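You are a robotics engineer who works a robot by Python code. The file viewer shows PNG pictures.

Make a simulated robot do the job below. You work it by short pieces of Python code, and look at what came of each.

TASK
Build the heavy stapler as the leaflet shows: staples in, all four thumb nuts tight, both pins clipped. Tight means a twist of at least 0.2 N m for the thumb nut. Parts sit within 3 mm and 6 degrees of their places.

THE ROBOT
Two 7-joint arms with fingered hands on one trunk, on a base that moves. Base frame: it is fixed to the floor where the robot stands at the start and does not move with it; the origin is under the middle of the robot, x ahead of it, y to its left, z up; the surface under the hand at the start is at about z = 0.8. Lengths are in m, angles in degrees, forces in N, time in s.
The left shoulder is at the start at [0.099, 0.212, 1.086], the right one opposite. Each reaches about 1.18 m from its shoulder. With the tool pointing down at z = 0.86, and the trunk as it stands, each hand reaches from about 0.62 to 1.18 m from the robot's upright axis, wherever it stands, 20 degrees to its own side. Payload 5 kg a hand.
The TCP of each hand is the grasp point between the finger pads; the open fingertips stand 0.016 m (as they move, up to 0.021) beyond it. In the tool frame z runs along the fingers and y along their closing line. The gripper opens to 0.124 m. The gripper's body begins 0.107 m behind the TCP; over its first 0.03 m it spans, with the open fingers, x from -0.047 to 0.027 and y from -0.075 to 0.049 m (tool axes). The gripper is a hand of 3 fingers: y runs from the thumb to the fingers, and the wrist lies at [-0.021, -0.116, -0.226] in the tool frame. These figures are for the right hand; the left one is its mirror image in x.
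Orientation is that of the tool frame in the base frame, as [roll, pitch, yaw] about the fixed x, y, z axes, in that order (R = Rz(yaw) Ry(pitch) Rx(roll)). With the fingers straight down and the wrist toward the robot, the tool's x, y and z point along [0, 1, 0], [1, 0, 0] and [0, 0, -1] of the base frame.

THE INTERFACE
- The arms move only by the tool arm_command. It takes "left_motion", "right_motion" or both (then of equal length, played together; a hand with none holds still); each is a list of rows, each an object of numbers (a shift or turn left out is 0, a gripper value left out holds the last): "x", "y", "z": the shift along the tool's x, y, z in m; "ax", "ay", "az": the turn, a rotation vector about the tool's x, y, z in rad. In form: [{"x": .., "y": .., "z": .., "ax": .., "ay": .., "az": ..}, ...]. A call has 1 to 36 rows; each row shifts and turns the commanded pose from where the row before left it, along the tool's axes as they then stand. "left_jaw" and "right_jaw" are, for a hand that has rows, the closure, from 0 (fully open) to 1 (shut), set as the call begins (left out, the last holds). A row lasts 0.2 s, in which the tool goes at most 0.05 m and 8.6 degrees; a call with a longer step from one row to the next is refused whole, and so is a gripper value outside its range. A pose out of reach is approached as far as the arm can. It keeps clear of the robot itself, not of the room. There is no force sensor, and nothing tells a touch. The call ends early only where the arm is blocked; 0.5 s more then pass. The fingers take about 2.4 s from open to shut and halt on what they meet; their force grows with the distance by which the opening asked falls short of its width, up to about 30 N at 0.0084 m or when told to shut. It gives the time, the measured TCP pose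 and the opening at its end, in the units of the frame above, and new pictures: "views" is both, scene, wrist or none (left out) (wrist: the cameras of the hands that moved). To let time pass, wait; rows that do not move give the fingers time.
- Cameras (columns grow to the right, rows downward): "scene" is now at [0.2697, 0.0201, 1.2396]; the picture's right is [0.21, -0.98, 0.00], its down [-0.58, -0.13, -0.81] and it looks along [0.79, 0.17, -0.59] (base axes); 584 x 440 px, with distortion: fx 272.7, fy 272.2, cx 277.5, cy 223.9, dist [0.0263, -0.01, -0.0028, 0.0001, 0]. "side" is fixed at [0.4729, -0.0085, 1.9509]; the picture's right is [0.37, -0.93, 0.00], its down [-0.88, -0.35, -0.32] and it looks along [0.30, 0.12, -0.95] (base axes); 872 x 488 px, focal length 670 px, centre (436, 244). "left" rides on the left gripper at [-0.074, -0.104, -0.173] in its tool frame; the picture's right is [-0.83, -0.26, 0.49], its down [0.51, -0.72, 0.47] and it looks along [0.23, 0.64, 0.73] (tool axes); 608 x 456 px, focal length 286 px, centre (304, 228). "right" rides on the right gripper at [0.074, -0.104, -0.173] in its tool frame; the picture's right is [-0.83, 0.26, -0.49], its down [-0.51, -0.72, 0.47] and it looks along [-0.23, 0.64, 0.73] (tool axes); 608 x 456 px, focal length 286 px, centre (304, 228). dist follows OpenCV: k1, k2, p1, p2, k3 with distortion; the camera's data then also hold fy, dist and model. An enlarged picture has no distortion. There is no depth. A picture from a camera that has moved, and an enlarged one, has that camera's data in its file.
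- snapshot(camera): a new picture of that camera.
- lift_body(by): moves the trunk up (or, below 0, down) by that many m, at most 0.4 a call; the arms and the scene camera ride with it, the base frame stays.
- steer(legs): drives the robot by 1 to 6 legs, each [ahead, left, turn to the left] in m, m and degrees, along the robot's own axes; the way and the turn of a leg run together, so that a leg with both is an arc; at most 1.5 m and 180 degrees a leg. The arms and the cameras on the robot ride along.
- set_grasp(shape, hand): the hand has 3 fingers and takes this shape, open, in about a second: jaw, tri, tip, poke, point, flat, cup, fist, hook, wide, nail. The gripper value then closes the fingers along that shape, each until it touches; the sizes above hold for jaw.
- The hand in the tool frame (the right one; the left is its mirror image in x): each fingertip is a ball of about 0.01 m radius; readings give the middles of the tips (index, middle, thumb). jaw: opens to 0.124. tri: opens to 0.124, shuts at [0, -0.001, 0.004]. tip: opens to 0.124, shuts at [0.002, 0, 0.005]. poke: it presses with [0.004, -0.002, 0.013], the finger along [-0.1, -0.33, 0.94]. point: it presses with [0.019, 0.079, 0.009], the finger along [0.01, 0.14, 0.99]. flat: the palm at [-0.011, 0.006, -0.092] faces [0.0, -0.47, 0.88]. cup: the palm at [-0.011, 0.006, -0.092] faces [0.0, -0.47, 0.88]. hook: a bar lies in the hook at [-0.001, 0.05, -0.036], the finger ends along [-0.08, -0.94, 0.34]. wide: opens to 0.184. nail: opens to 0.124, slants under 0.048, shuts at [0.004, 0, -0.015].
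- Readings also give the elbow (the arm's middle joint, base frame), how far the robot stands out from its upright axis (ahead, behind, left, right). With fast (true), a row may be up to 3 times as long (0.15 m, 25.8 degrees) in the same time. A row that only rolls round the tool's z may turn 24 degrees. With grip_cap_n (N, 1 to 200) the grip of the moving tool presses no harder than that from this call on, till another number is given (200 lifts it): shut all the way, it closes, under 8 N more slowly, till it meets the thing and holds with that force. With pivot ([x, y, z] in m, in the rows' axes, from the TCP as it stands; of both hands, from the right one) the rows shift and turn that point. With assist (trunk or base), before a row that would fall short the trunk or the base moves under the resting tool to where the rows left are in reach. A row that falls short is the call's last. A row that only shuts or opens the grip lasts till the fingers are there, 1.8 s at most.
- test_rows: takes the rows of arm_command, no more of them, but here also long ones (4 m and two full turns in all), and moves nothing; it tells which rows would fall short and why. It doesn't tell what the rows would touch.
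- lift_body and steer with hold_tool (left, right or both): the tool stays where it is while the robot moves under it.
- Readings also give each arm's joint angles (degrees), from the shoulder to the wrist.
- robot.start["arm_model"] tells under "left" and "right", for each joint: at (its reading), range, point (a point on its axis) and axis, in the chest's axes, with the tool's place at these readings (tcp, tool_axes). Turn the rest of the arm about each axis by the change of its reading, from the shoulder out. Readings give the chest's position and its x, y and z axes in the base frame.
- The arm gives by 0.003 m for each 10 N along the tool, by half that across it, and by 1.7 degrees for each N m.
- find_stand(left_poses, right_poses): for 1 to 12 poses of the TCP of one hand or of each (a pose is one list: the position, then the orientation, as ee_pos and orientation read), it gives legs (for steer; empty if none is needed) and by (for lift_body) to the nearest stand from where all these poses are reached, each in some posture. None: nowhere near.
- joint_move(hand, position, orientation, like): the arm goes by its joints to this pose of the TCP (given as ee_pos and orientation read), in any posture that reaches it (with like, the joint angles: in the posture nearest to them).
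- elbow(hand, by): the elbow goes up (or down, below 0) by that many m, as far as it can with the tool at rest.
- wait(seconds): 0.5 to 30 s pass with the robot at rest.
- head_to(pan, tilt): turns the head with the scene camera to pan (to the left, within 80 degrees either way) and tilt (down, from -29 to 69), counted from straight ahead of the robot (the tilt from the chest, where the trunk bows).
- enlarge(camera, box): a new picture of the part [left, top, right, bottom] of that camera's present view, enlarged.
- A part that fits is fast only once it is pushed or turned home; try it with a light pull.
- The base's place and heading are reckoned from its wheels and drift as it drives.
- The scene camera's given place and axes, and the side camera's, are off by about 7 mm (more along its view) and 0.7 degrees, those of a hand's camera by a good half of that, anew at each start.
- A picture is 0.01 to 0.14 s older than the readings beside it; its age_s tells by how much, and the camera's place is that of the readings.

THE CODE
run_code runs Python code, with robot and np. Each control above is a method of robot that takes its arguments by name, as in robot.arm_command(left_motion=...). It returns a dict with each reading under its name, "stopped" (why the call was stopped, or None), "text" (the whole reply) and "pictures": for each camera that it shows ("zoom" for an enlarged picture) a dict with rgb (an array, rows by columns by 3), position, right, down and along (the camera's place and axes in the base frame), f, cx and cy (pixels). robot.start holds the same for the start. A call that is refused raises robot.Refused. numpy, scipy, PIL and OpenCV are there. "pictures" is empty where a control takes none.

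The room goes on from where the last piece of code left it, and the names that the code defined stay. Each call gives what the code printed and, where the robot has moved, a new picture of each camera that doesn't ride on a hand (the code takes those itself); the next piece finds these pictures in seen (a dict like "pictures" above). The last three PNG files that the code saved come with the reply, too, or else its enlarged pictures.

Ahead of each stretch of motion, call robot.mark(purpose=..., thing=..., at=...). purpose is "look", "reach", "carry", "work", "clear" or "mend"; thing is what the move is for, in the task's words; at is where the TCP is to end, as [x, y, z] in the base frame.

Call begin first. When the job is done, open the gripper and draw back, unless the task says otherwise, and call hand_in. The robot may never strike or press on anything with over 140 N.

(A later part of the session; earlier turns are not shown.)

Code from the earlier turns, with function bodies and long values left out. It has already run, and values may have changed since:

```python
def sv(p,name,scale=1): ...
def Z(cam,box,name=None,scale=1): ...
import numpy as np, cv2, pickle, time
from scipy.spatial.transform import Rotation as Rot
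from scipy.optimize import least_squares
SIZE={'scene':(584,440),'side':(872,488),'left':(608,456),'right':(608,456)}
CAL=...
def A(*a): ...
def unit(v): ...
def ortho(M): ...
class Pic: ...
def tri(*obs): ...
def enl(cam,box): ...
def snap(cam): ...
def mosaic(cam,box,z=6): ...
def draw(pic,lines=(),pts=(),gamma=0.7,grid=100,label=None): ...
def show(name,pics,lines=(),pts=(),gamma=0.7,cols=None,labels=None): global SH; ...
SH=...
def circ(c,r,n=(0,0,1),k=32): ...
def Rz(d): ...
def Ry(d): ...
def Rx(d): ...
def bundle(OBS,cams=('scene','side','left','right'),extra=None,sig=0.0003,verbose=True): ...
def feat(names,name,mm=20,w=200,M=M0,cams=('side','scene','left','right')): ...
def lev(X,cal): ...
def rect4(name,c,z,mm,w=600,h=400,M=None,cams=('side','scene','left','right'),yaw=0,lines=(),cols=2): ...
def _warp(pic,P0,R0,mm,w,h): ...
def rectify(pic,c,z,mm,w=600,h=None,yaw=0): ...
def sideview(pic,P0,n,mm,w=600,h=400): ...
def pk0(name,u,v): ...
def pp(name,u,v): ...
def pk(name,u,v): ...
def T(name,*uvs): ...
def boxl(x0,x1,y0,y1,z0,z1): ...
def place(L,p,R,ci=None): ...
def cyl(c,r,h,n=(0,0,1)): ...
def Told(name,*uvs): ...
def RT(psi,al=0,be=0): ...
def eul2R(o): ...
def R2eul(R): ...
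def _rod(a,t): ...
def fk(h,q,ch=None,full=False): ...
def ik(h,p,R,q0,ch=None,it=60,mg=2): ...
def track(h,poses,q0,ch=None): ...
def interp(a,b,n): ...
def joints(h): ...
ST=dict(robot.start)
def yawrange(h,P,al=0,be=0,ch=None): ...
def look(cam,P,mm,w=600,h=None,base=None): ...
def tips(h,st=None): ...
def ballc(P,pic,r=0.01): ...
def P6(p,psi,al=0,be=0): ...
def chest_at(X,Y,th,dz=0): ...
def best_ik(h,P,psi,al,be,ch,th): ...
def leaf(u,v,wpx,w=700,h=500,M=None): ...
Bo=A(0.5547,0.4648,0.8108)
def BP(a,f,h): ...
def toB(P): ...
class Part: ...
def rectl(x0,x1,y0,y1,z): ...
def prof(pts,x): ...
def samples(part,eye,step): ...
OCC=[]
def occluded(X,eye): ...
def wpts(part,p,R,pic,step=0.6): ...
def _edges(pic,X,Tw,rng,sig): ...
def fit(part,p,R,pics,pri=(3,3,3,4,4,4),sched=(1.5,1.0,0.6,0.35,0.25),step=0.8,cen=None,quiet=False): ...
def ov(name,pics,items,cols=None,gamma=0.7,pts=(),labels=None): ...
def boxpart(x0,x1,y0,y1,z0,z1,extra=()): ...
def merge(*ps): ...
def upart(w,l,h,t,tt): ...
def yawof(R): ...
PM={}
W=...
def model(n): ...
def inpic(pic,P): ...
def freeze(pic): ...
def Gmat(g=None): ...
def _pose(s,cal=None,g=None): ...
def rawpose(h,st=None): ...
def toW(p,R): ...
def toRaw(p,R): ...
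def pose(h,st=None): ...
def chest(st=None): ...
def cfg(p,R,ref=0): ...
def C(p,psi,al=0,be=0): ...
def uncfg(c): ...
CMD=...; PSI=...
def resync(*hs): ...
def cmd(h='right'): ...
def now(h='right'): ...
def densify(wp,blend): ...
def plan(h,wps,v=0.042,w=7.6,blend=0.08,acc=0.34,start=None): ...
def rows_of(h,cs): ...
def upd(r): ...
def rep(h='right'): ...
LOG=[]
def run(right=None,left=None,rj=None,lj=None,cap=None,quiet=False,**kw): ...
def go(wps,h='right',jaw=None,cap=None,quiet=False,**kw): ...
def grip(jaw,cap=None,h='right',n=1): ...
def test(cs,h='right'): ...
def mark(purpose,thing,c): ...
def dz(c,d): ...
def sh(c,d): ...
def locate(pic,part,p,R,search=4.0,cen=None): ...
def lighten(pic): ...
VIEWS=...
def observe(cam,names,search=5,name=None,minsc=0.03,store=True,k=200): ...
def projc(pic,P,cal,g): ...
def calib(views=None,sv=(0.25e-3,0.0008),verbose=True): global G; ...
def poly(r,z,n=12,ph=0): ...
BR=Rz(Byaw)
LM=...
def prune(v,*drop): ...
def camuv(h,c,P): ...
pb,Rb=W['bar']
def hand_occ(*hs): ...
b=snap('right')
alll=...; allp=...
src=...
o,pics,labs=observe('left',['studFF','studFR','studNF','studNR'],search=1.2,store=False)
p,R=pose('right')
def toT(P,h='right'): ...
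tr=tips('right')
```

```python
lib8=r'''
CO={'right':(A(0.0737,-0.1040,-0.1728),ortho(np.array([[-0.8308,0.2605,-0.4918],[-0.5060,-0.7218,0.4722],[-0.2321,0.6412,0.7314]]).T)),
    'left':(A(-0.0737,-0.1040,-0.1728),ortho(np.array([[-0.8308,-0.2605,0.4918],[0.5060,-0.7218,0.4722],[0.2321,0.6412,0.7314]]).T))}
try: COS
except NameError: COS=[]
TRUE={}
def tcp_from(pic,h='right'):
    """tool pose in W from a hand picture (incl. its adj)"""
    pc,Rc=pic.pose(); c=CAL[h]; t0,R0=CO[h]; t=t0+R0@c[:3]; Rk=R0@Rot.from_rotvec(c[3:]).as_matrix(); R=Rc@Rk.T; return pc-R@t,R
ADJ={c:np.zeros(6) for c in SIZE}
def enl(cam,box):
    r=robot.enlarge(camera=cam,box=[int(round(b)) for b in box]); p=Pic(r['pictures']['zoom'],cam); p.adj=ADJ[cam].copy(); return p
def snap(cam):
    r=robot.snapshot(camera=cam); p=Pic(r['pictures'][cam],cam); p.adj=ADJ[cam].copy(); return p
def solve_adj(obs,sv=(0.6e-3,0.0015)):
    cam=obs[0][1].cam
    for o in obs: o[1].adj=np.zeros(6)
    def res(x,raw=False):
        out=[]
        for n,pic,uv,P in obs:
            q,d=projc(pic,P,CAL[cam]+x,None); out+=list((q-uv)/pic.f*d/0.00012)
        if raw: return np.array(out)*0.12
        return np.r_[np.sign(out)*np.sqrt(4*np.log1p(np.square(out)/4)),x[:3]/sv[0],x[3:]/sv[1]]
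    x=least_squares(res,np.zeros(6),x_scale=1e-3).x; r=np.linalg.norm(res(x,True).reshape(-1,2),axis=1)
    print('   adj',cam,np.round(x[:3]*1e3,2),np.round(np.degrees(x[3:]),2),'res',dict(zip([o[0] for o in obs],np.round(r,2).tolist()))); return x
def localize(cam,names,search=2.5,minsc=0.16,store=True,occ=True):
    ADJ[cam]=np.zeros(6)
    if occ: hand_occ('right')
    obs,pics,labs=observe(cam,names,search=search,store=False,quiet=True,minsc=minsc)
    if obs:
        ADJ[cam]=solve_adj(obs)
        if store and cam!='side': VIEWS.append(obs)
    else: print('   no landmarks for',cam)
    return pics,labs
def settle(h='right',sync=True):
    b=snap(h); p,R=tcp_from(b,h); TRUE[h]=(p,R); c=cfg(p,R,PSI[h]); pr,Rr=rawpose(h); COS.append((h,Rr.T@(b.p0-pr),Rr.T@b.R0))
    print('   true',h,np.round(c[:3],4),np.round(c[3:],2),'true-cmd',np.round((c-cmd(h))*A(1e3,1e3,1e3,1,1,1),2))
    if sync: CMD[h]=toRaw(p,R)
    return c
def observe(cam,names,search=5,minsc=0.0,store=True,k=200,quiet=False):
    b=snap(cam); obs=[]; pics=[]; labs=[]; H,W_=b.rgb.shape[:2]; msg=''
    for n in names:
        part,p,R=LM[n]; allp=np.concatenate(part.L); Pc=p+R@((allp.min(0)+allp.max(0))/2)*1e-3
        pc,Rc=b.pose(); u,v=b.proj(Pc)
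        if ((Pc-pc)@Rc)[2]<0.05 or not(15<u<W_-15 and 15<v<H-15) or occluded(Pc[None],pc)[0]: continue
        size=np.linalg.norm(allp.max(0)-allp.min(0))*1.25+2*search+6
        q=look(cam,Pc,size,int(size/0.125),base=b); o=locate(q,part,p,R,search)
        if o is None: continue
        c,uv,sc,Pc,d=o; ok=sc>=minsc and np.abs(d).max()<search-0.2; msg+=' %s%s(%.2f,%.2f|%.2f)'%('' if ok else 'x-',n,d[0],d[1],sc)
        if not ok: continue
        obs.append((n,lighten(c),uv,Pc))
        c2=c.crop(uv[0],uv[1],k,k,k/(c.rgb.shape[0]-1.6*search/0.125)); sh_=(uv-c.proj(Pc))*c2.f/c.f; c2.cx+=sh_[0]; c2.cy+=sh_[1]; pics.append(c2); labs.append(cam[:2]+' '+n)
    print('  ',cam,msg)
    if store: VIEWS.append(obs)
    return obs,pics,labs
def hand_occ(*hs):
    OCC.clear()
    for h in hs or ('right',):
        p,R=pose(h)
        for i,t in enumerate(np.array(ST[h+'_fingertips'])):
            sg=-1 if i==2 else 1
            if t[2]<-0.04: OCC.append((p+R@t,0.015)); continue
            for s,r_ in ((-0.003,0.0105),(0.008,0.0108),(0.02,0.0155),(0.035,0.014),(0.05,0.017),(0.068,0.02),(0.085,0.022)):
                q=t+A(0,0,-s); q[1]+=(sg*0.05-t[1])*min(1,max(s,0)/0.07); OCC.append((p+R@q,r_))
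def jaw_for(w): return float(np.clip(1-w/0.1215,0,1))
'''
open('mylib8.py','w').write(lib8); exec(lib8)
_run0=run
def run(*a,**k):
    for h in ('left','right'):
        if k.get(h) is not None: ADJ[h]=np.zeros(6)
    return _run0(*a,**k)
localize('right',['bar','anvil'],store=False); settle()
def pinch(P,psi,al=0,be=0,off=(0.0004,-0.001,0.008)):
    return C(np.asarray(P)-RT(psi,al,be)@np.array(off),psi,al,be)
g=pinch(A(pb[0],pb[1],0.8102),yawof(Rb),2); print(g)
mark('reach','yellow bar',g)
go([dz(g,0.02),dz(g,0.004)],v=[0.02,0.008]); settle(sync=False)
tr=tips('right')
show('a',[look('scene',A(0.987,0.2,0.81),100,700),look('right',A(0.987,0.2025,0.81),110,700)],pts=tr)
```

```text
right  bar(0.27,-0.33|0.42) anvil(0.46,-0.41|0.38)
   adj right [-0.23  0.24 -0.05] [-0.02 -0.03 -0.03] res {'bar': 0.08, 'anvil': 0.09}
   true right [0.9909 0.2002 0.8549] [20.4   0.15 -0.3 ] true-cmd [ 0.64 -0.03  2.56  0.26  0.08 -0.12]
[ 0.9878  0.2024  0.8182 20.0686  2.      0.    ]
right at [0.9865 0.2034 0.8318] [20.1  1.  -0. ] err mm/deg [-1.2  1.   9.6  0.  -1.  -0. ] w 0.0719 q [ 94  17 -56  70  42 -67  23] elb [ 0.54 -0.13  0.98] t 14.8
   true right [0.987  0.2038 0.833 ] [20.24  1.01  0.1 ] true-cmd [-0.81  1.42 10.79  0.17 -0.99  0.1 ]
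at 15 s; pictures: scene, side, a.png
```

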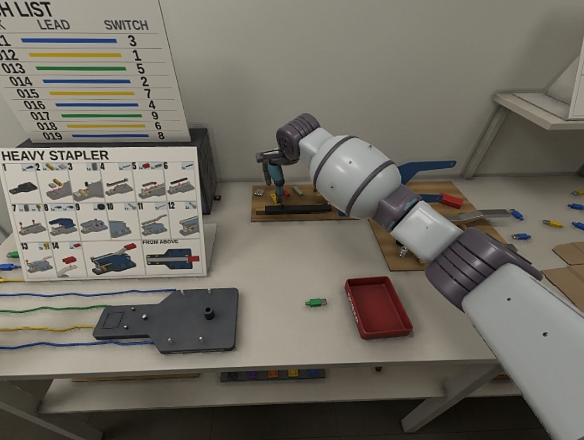

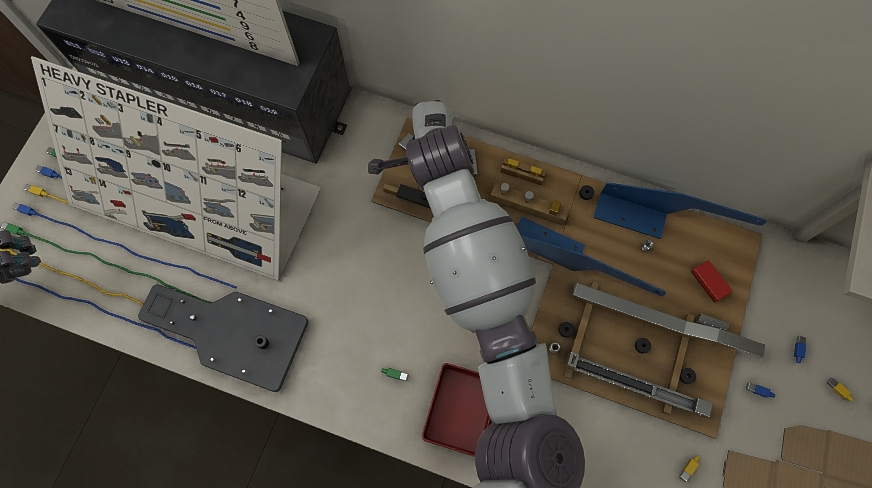

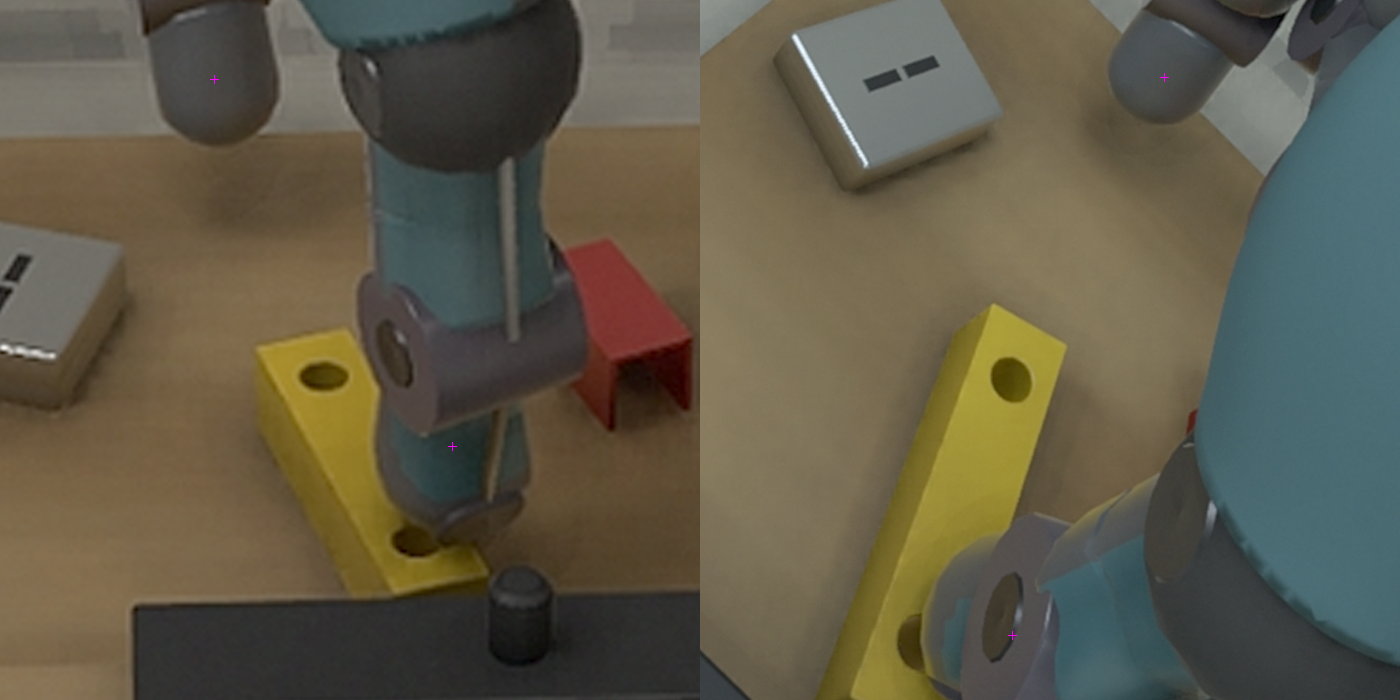

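```python
print(LOG[-1]); print(LOG[-2][:600])
cs=plan('right',[dz(g,0.02),dz(g,0.004)],v=[0.02,0.008],start=C(A(0.9909,0.2002,0.8549),20.4,0.15,-0.3)); print(np.array(cs))
show('a',[snap('right').crop(304,228,1216,912,2)]); show('b',[look('left',A(0.95,0.2,0.98),400,800)])
```

```text
t: 14.8
left_ee_pos: [0.5238, 0.7312, 0.8979]
left_orientation: [134.9, 0.1, 48.0]
left_gripper_width: 0.0188
left_shape: jaw
left_fingertips: [[-0.0083, 0.0185, 0.0053], [0.0148, 0.0197, 0.0055], [0.0001, -0.0198, 0.004]]
left_joint angles: [18.8, 28.7, 52.2, 108.9, 108.6, -83.2, -58.0]
left_elbow: [0.0479, 0.6666, 0.7793]
right_ee_pos: [0.983, 0.2036, 0.8347]
right_orientation: [179.1, -0.2, 110.1]
right_gripper_width: 0.0719
right_shape: tip
right_fingertips: [[0.0004, 0.0461, 0.0051], [-0.0131, -0.0045, -0.0573], [-0.0008, -0.0483, 0.0041]]
right_joint angles: [93.9, 17.1, -56.3, 70.4, 42.5, -67.0, 23.1]
right_elbow: [0.5363, -0.1278, 0.9826]
right joints allow a turn about the tool's z of: [110.0, -80.0]
trunk travel left (down, up): [-0.375, 0.189]
robot x, y, heading: [0.0334, 0.1953, 0.2]
stands out: [1.02, 0.28, 0.78, 0.421]
chest position: [0.0938, 0.1972, 1.1916]
chest axes: [[0.856, 0.0003, -0.517], [-0.0003, 1.0, 0.0], [0.517, 0.0001, 0.856]]
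head pan, tilt: [0.1, 42.0]
t: 13.5
left_ee_pos: [0.5247, 0.732, 0.8968]
left_orientation: [135.1, 0.2, 48.1]
left_gripper_width: 0.0188
left_shape: jaw
left_fingertips: [[-0.0083, 0.0185, 0.0053], [0.0148, 0.0197, 0.0055], [0.0001, -0.0198, 0.004]]
left_joint angles: [18.8, 28.7, 52.2, 108.9, 108.6, -83.2, -57.9]
left_elbow: [0.0465, 0.6615, 0.7774]
right_ee_pos: [0.9867, 0.1998, 0.8581]
right_orientation: [180.0, 0.1, 110.4]
right_gripper_width: 0.0725
right_shape: tip
right_fingertips: [[0.0004, 0.0461, 0.0051], [-0.0131, -0.0045, -0.0573], [0.0005, -0.0483, 0.0028]]
right_joint angles: [95.9, 17.1, -56.4, 70.2, 44.0,
[[ 0.99    0.2008  0.8503 20.308   0.6634 -0.2167]
 [ 0.9883  0.202   0.8396 20.1241  1.69   -0.0503]
 [ 0.9878  0.2024  0.833  20.0737  1.9718 -0.0046]
 [ 0.9878  0.2024  0.8265 20.0686  2.      0.    ]
 [ 0.9878  0.2024  0.8222 20.0686  2.      0.    ]]
at 15 s; pictures: a.png, b.png
```

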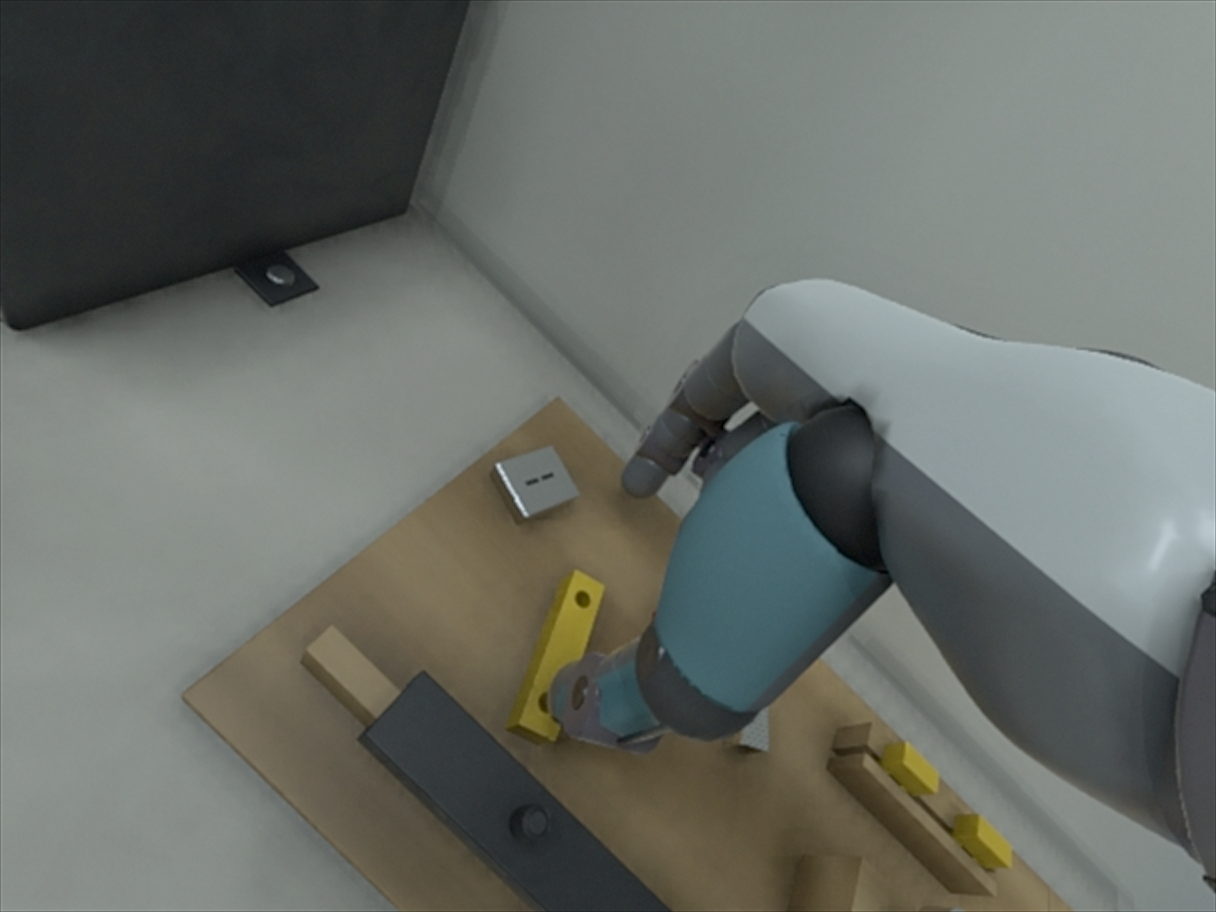

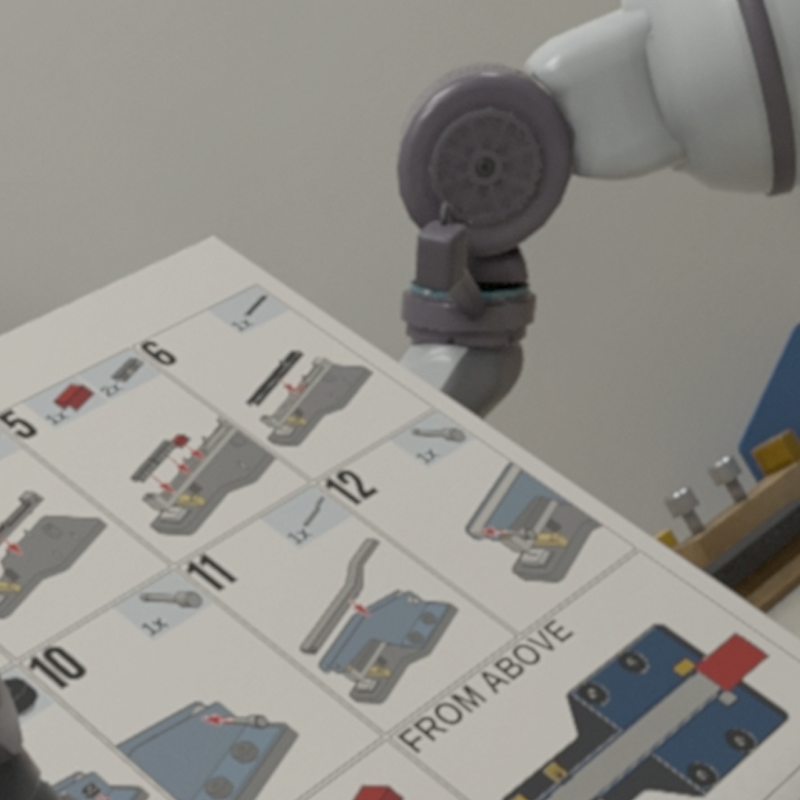

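```python
OCC.clear()
items=[(model(n),*W[n]) for n in ('bar','anvil','pusher','strip1','cover')]
ov('a',[look('scene',A(0.97,0.19,0.81),200,1200,700)],items,pts=tips('right'))
ov('b',[look('right',A(0.975,0.2025,0.81),220,1200,900)],items,pts=tips('right'))
print(ST['stopped'], len(LOG))
print(rows_of.__code__.co_varnames)
CMDs=CMD['right']; CMD['right']=toRaw(*uncfg(C(A(0.9909,0.2002,0.8549),20.4,0.15,-0.3))); print(rows_of('right',cs)[0]); CMD['right']=CMDs
```

```text
None 2
('h', 'cs', 'p', 'R', 'rows', 'c', 'p2', 'R2', 'd', 'w', 'v')
[{'x': 0.000904, 'y': -0.000612, 'z': 0.00462, 'ax': -0.008953, 'ay': 0.001442, 'az': 0.001645}, {'x': 0.001799, 'y': -0.001327, 'z': 0.010649, 'ax': -0.017911, 'ay': 0.00284, 'az': 0.003251}, {'x': 0.000487, 'y': -0.000525, 'z': 0.006557, 'ax': -0.004917, 'ay': 0.000769, 'az': 0.000883}, {'x': 4.9e-05, 'y': -0.000258, 'z': 0.006517, 'ax': -0.000492, 'ay': 7.7e-05, 'az': 8.8e-05}, {'x': -0.0, 'y': -0.000149, 'z': 0.004279, 'ax': 0.0, 'ay': 0.0, 'az': 0.0}]
at 15 s; pictures: a.png, b.png
```

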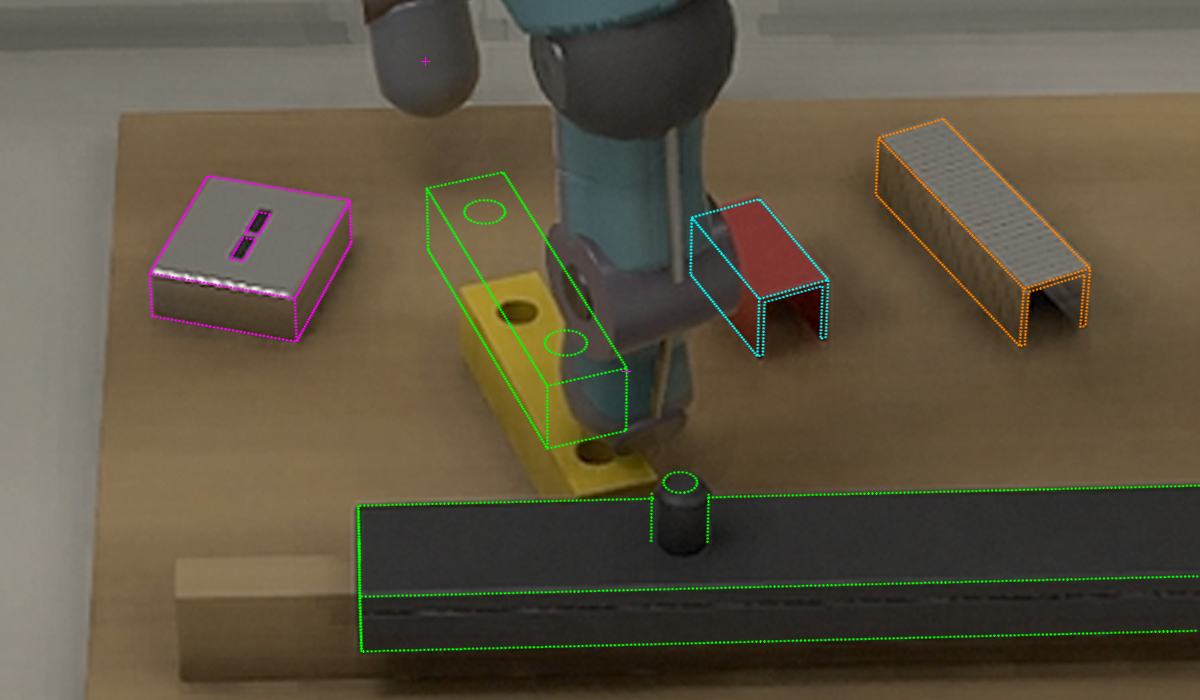

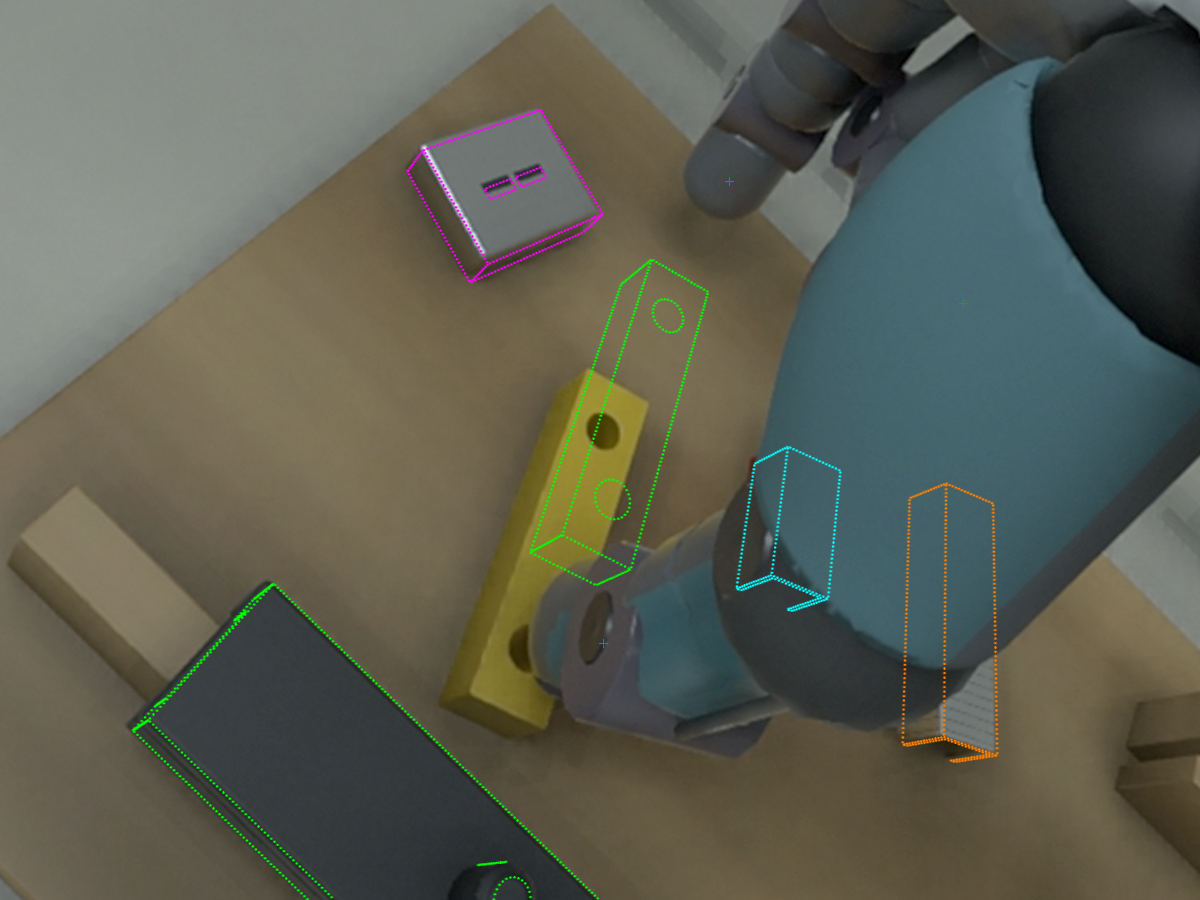

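```python
hand_occ()
pics=[look('scene',A(0.96,0.196,0.81),100,800),look('right',A(0.96,0.196,0.81),110,800)]
o=locate(pics[0],PM['bar'],pb+A(-0.028,-0.004,0),Rb,8); print(o[2],o[4])
P=o[0].atz(o[1],o[3][2]); pbn=A(P[0],P[1],pb[2])
pbn,Rbn=fit(PM['bar'],pbn,Rb,pics,pri=(2,2,0.1,0.01,0.01,4)); print(pbn,yawof(Rbn))
W['bar']=(pbn,Rbn); LM['bar']=(PM['bar'],pbn,Rbn)
ov('a',pics,[(PM['bar'],pbn,Rbn)])
ya=yawof(Rbn)
hov=C(pbn+Rbn@A(0.008,0,0)+A(0,0,0.045),ya-90)
c0=cmd(); cs=plan('right',[dz(c0,0.035),hov],v=[0.02,0.03],blend=0.012); test(cs)
mark('mend','yellow bar',hov)
run(right=cs,rj=jaw_for(0.028)); print(ST['right_fingertips'])
settle(sync=False)
pics=[look('scene',pbn+A(0,0,0.02),130,700),look('right',pbn+A(0,0,0.02),130,700)]
ov('b',pics,[(model(n),*W[n]) for n in ('bar','anvil','pusher','strip1','cover')],pts=tips('right'))
```

```text
0.23074758052825928 [1.5748 0.7591]
  fit d(mm,deg) [-0.28  1.14 -0.03  0.    0.   -1.17] n 533 inl 0.83 sd [0.07 0.04 0.09 0.01 0.01 0.11]
[0.9574 0.1981 0.7998] 18.899960379668542
17 rows: every row is in reach
right fingertips at the last pose, as now bent (base frame): [[0.976, 0.157, 0.842], [0.947, 0.2, 0.904], [0.944, 0.246, 0.844]]
right at [0.965  0.1996 0.8435] [-71.1  -0.2  -0.1] err mm/deg [ 0.  -1.1 -1.3 -0.  -0.2 -0.1] w 0.0278 q [  98   -2  -54   52   12 -113  102] elb [0.56 0.03 1.01] t 18.6
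[[0.0026, 0.0232, 0.005], [-0.0135, -0.0039, -0.0562], [-0.0004, -0.024, 0.0037]]
   true right [0.964  0.2018 0.8442] [-71.09  -0.21  -0.09] true-cmd [-0.95  1.11 -0.68  0.01 -0.21 -0.09]
at 19 s; pictures: scene, side, a.png, b.png
```

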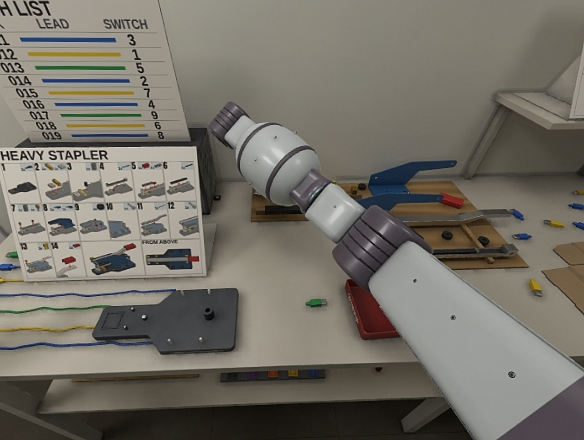

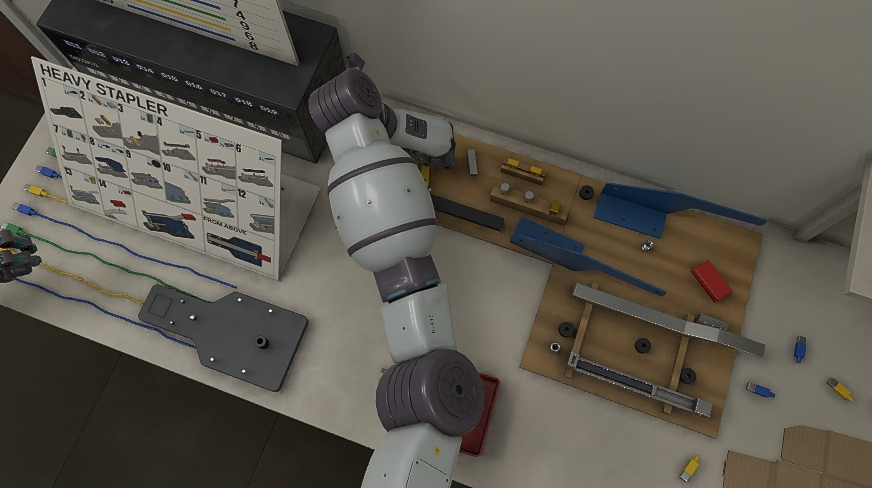

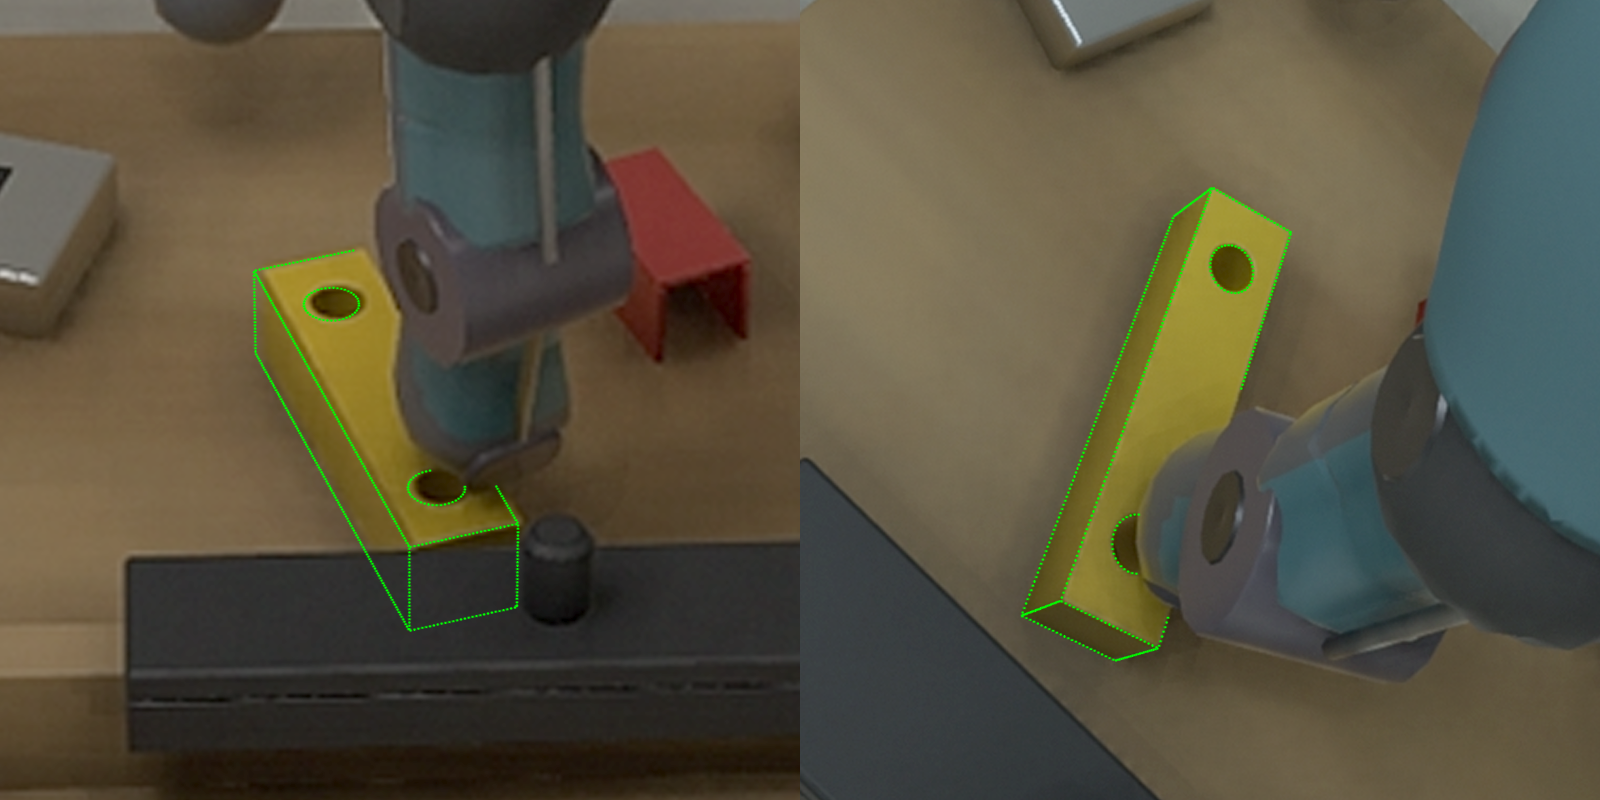

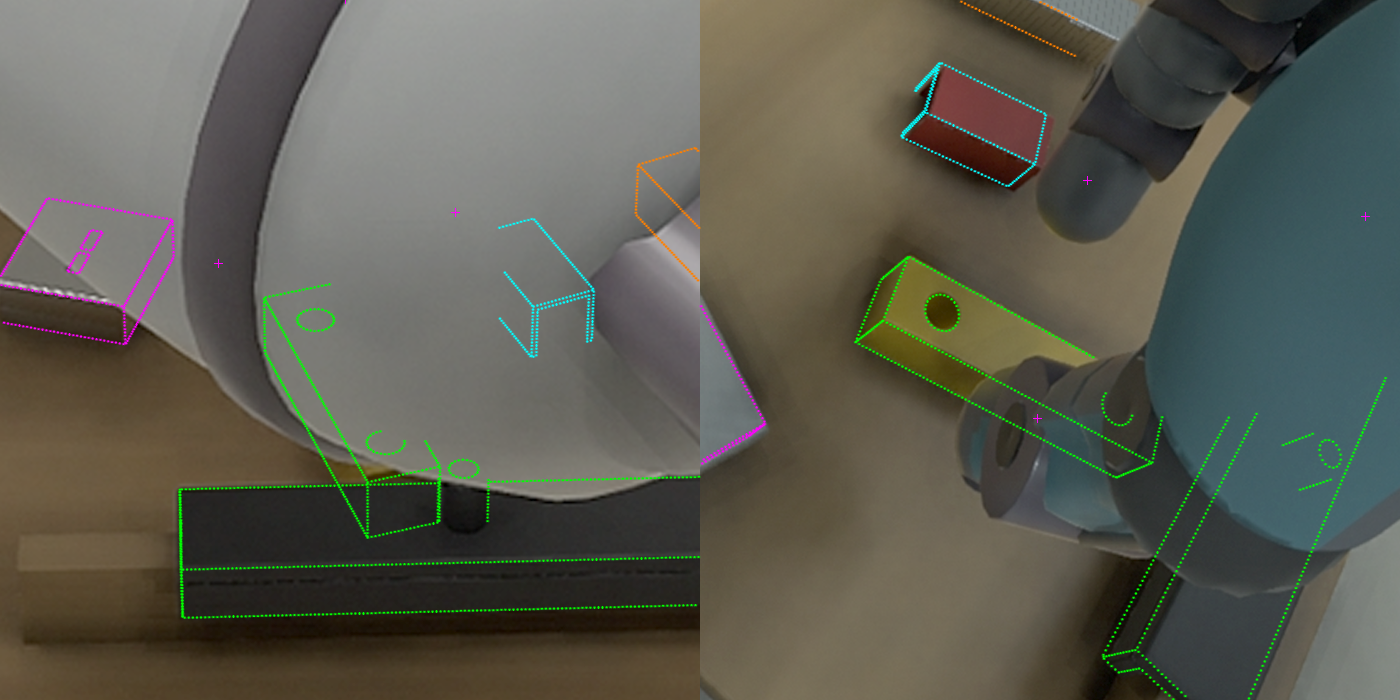

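```python
localize('right',['pusher','anvil','strip1','pin1','pin2']); settle()
q=look('right',pbn+A(0,0,0.006),90,800)
pbn,Rbn=fit(PM['bar'],pbn,Rbn,[q],pri=(2,2,0.05,0.01,0.01,2)); W['bar']=(pbn,Rbn); LM['bar']=(PM['bar'],pbn,Rbn); ya=yawof(Rbn); print(pbn,ya)
g=pinch(pbn+Rbn@A(0.008,0,0)+A(0,0,0.0105),ya-90-4,0,0,off=(0.0012,-0.0004,0.0095)); print(g)
mark('reach','yellow bar',g)
go([dz(g,0.012),g],v=[0.012,0.006]); 
localize('right',['pusher','anvil','strip1']); settle(sync=False); print(ST['right_fingertips'])
ov('a',[look('right',pbn+A(0,0,0.01),110,900)],[(model(n),*W[n]) for n in ('bar','anvil','pusher','strip1')],pts=tips('right'))
```

```text
right  pusher(0.84,0.58|0.36) anvil(1.41,0.86|0.37) strip1(1.47,0.87|0.42)
   adj right [-0.98 -0.62 -0.04] [ 0.04 -0.08  0.04] res {'pusher': 0.57, 'anvil': 0.11, 'strip1': 0.11}
   true right [0.9655 0.2021 0.8439] [-71.07  -0.21   0.  ] true-cmd [ 0.5   1.4  -0.97  0.03 -0.21  0.  ]
  fit d(mm,deg) [ 1.64  0.37  0.    0.   -0.   -0.31] n 197 inl 0.88 sd [0.09 0.12 0.05 0.01 0.01 0.35]
[0.9591 0.1985 0.7998] 18.590497873648502
[  0.9656   0.2003   0.8198 -75.4095   0.       0.    ]
right at [0.9643 0.1983 0.8204] [-75.5  -0.2   0. ] err mm/deg [-1.3 -2.   0.6 -0.1 -0.2  0. ] w 0.0278 q [ 100   -2  -60   48   18 -111  109] elb [0.56 0.03 1.03] t 19.9
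   right  pusher(2.03,0.08|0.34) x-anvil(2.50,0.38|0.38) x-strip1(2.50,0.38|0.36)
   adj right [-1.43 -0.06 -0.03] [ 0.   -0.13  0.  ] res {'pusher': 0.06}
   true right [0.9648 0.2004 0.8194] [-75.42  -0.13   0.17] true-cmd [-0.73  0.02 -0.38 -0.01 -0.13  0.17]
[[0.0026, 0.0232, 0.005], [-0.0135, -0.0039, -0.0562], [-0.0004, -0.024, 0.0037]]
at 20 s; pictures: scene, side, a.png
```

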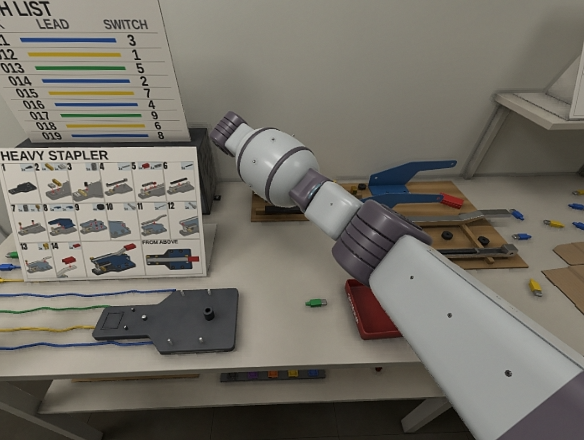

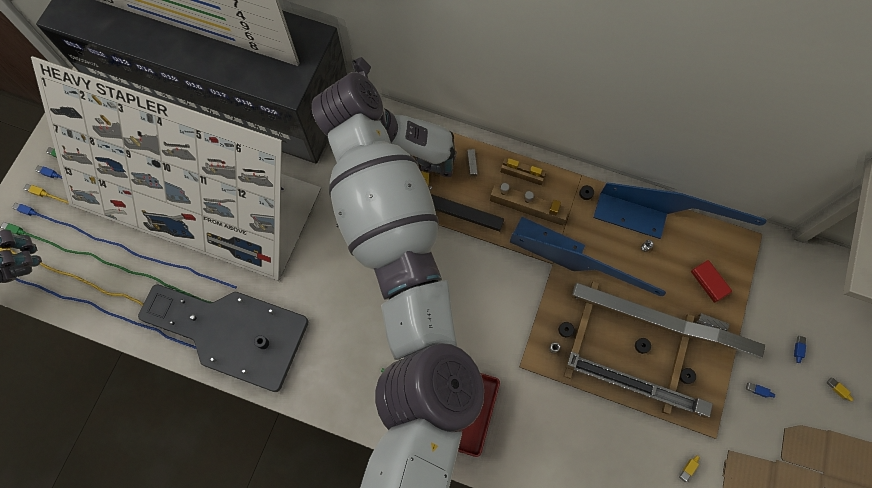

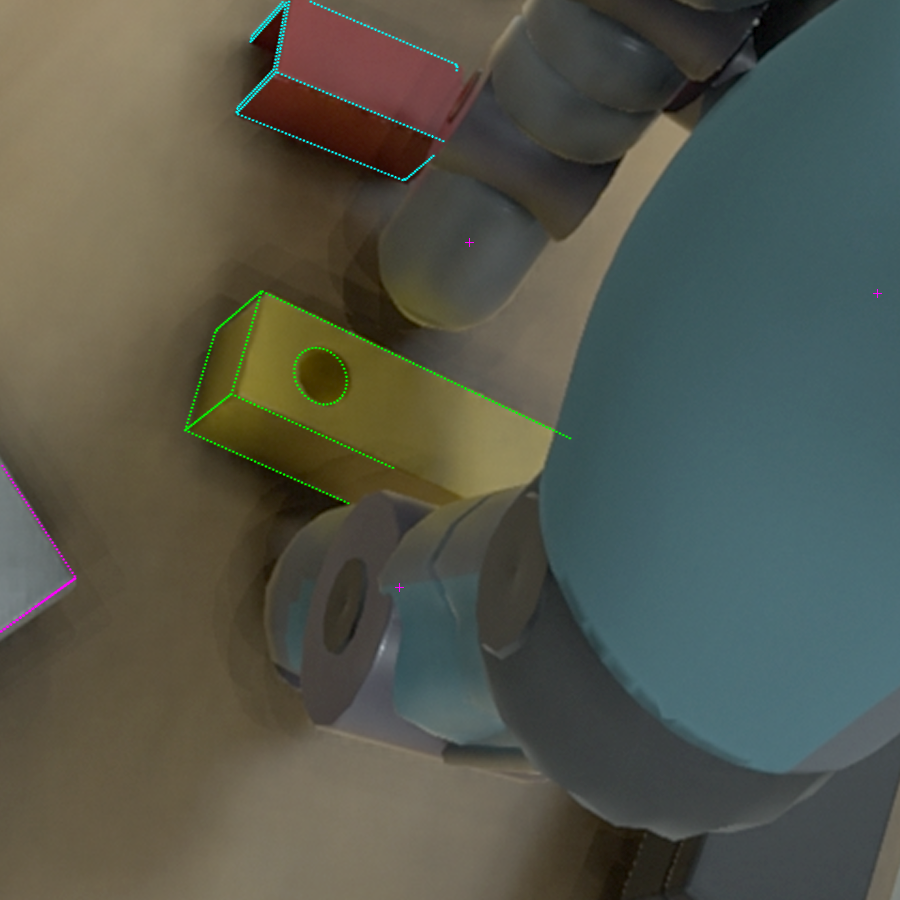

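```python
lib9=r'''
HOLD={}
def take(n,p=None,R=None):
    """remember part n (world pose) as held by the right hand"""
    if p is None: p,R=W[n]
    tp,tR=TRUE['right']; HOLD.update(n=n,p=tR.T@(p-tp),R=tR.T@R); LM.pop(n,None)
def held(tp=None,tR=None):
    if tp is None: tp,tR=TRUE['right']
    return tp+tR@HOLD['p'],tR@HOLD['R']
def occ_true():
    OCC.clear(); p,R=TRUE['right']
    for i,t in enumerate(np.array(ST['right_fingertips'])):
        sg=-1 if i==2 else 1
        if t[2]<-0.04: OCC.append((p+R@t,0.015)); continue
        for s,r_ in ((-0.005,0.0102),(0.006,0.0108),(0.02,0.0160),(0.035,0.0145),(0.05,0.018),(0.068,0.022),(0.085,0.024),(0.1,0.024)):
            q=t+A(0,0,-s); q[1]+=(sg*0.05-t[1])*min(1,max(s,0)/0.07); OCC.append((p+R@q,r_))
def cen_of(part):
    a=np.concatenate(part.L); return (a.min(0)+a.max(0))/2,np.linalg.norm(a.max(0)-a.min(0))
def bigpic(cam,Ps,margin=8):
    """sharp mosaic that covers the points"""
    b=snap(cam); uv=b.proj(np.asarray(Ps)); lo=uv.min(0)-margin; hi=uv.max(0)+margin
    if cam=='scene': lo-=4; hi+=4
    z=6 if cam in('scene','side') else 4
    m=mosaic(cam,[lo[0],lo[1],hi[0],hi[1]],z); return m
def corners(part,p,R):
    a=np.concatenate(part.L); lo,hi=a.min(0),a.max(0)
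    return np.array([[x,y,z] for x in(lo[0],hi[0]) for y in(lo[1],hi[1]) for z in(lo[2],hi[2])])*1e-3@R.T+p
def frame_view(pic,Ps,w=700,h=600,pad=1.25):
    uv=pic.proj(np.asarray(Ps)); lo,hi=uv.min(0),uv.max(0); H,W_=pic.rgb.shape[:2]; lo=np.maximum(lo,0); hi=np.minimum(hi,[W_,H]); c=(lo+hi)/2; k=min(w/((hi-lo)[0]*pad+1),h/((hi-lo)[1]*pad+1))
    return pic.crop(c[0],c[1],w,h,k)
def rel(p,R,p0,R0):
    return np.round(np.r_[(p-p0)@R0*1e3,np.degrees(Rot.from_matrix(R0.T@R).as_rotvec())],2)
def inhand(cams=('right',),pri=(1.5,1.5,1.5,4,4,4),sched=(1.5,1.0,0.6,0.35,0.25),name='a',extra=(),also=(),w=700,h=600,coarse=0,pad=1.3):
    global PICS
    part=model(HOLD['n']); occ_true(); p,R=held(); cs=corners(part,p,R); area=np.r_[cs,np.array(also).reshape(-1,3)]
    PICS=[bigpic(c,area) for c in cams]; cen=(TRUE['right'][0]+TRUE['right'][1]@A(0,0,0.009)-p)@R*1e3
    if coarse:
        o=locate(PICS[0],part,p,R,coarse); c,uv,sc,Pc,d=o; pc,Rc=c.pose(); o_,dd=c.ray(uv); p=p+(o_+dd*np.linalg.norm(Pc-pc)-Pc); print('   coarse',np.round(d,2),round(sc,2))
    p,R=fit(part,p,R,PICS,pri=pri,sched=sched,cen=cen); take(HOLD['n'],p,R)
    print('   in tool',np.round(HOLD['p']*1e3,2),'in base',rel(p,R,Bo,BR))
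    ov(name,[frame_view(q,area,w,h,pad) for q in PICS],[(part,p,R)]+list(extra)); return p,R
def tool_for(p,R):
    """tool configuration that puts the held part at p,R"""
    if np.isscalar(R): R=Rz(R)
    tR=R@HOLD['R'].T; return cfg(p-tR@HOLD['p'],tR,PSI['right'])
def near_psi(c,ref): c=c.copy(); c[3]=ref+(c[3]-ref+180)%360-180; return c
'''
open('mylib9.py','w').write(lib9); exec(lib9)
take('bar')
grip(1.0,cap=10)
mark('carry','yellow bar',dz(cmd(),0.02))
go(dz(cmd(),0.022),v=0.01); settle(sync=False); print(ST['right_fingertips'])
inhand(w=1000,h=800)
```

```text
right at [0.9641 0.1983 0.8204] [-75.5  -0.2   0. ] err mm/deg [-1.5 -2.   0.6 -0.1 -0.2  0. ] w 0.0100 q [ 100   -2  -60   48   18 -111  109] elb [0.56 0.03 1.03] t 21.6
   tips [[3.2, 13.7, 5.8], [-12.5, -4.5, -64.6], [-0.7, -14.9, 3.0]]
right at [0.9628 0.2006 0.8428] [-75.5  -0.1   0.1] err mm/deg [-2.8  0.2  1.  -0.1 -0.1  0.1] w 0.0105 q [ 101   -1  -60   49   20 -113  109] elb [0.57 0.03 1.03] t 22.7
   true right [0.9635 0.2002 0.8422] [-75.49  -0.1    0.16] true-cmd [-2.04 -0.11  0.33 -0.08 -0.1   0.16]
[[0.0032, 0.0137, 0.0058], [-0.0136, -0.0039, -0.0699], [-0.0007, -0.0149, 0.003]]
  fit d(mm,deg) [-0.   -1.67  0.17  1.74 -0.2   1.41] n 168 inl 0.88 sd [0.15 0.65 0.98 0.84 0.73 0.5 ]
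   in tool [-6.43  1.87 19.5 ] in base [ 393.39 -282.05   11.84    1.66   -0.5    17.9 ]
at 23 s; pictures: scene, side, a.png
```

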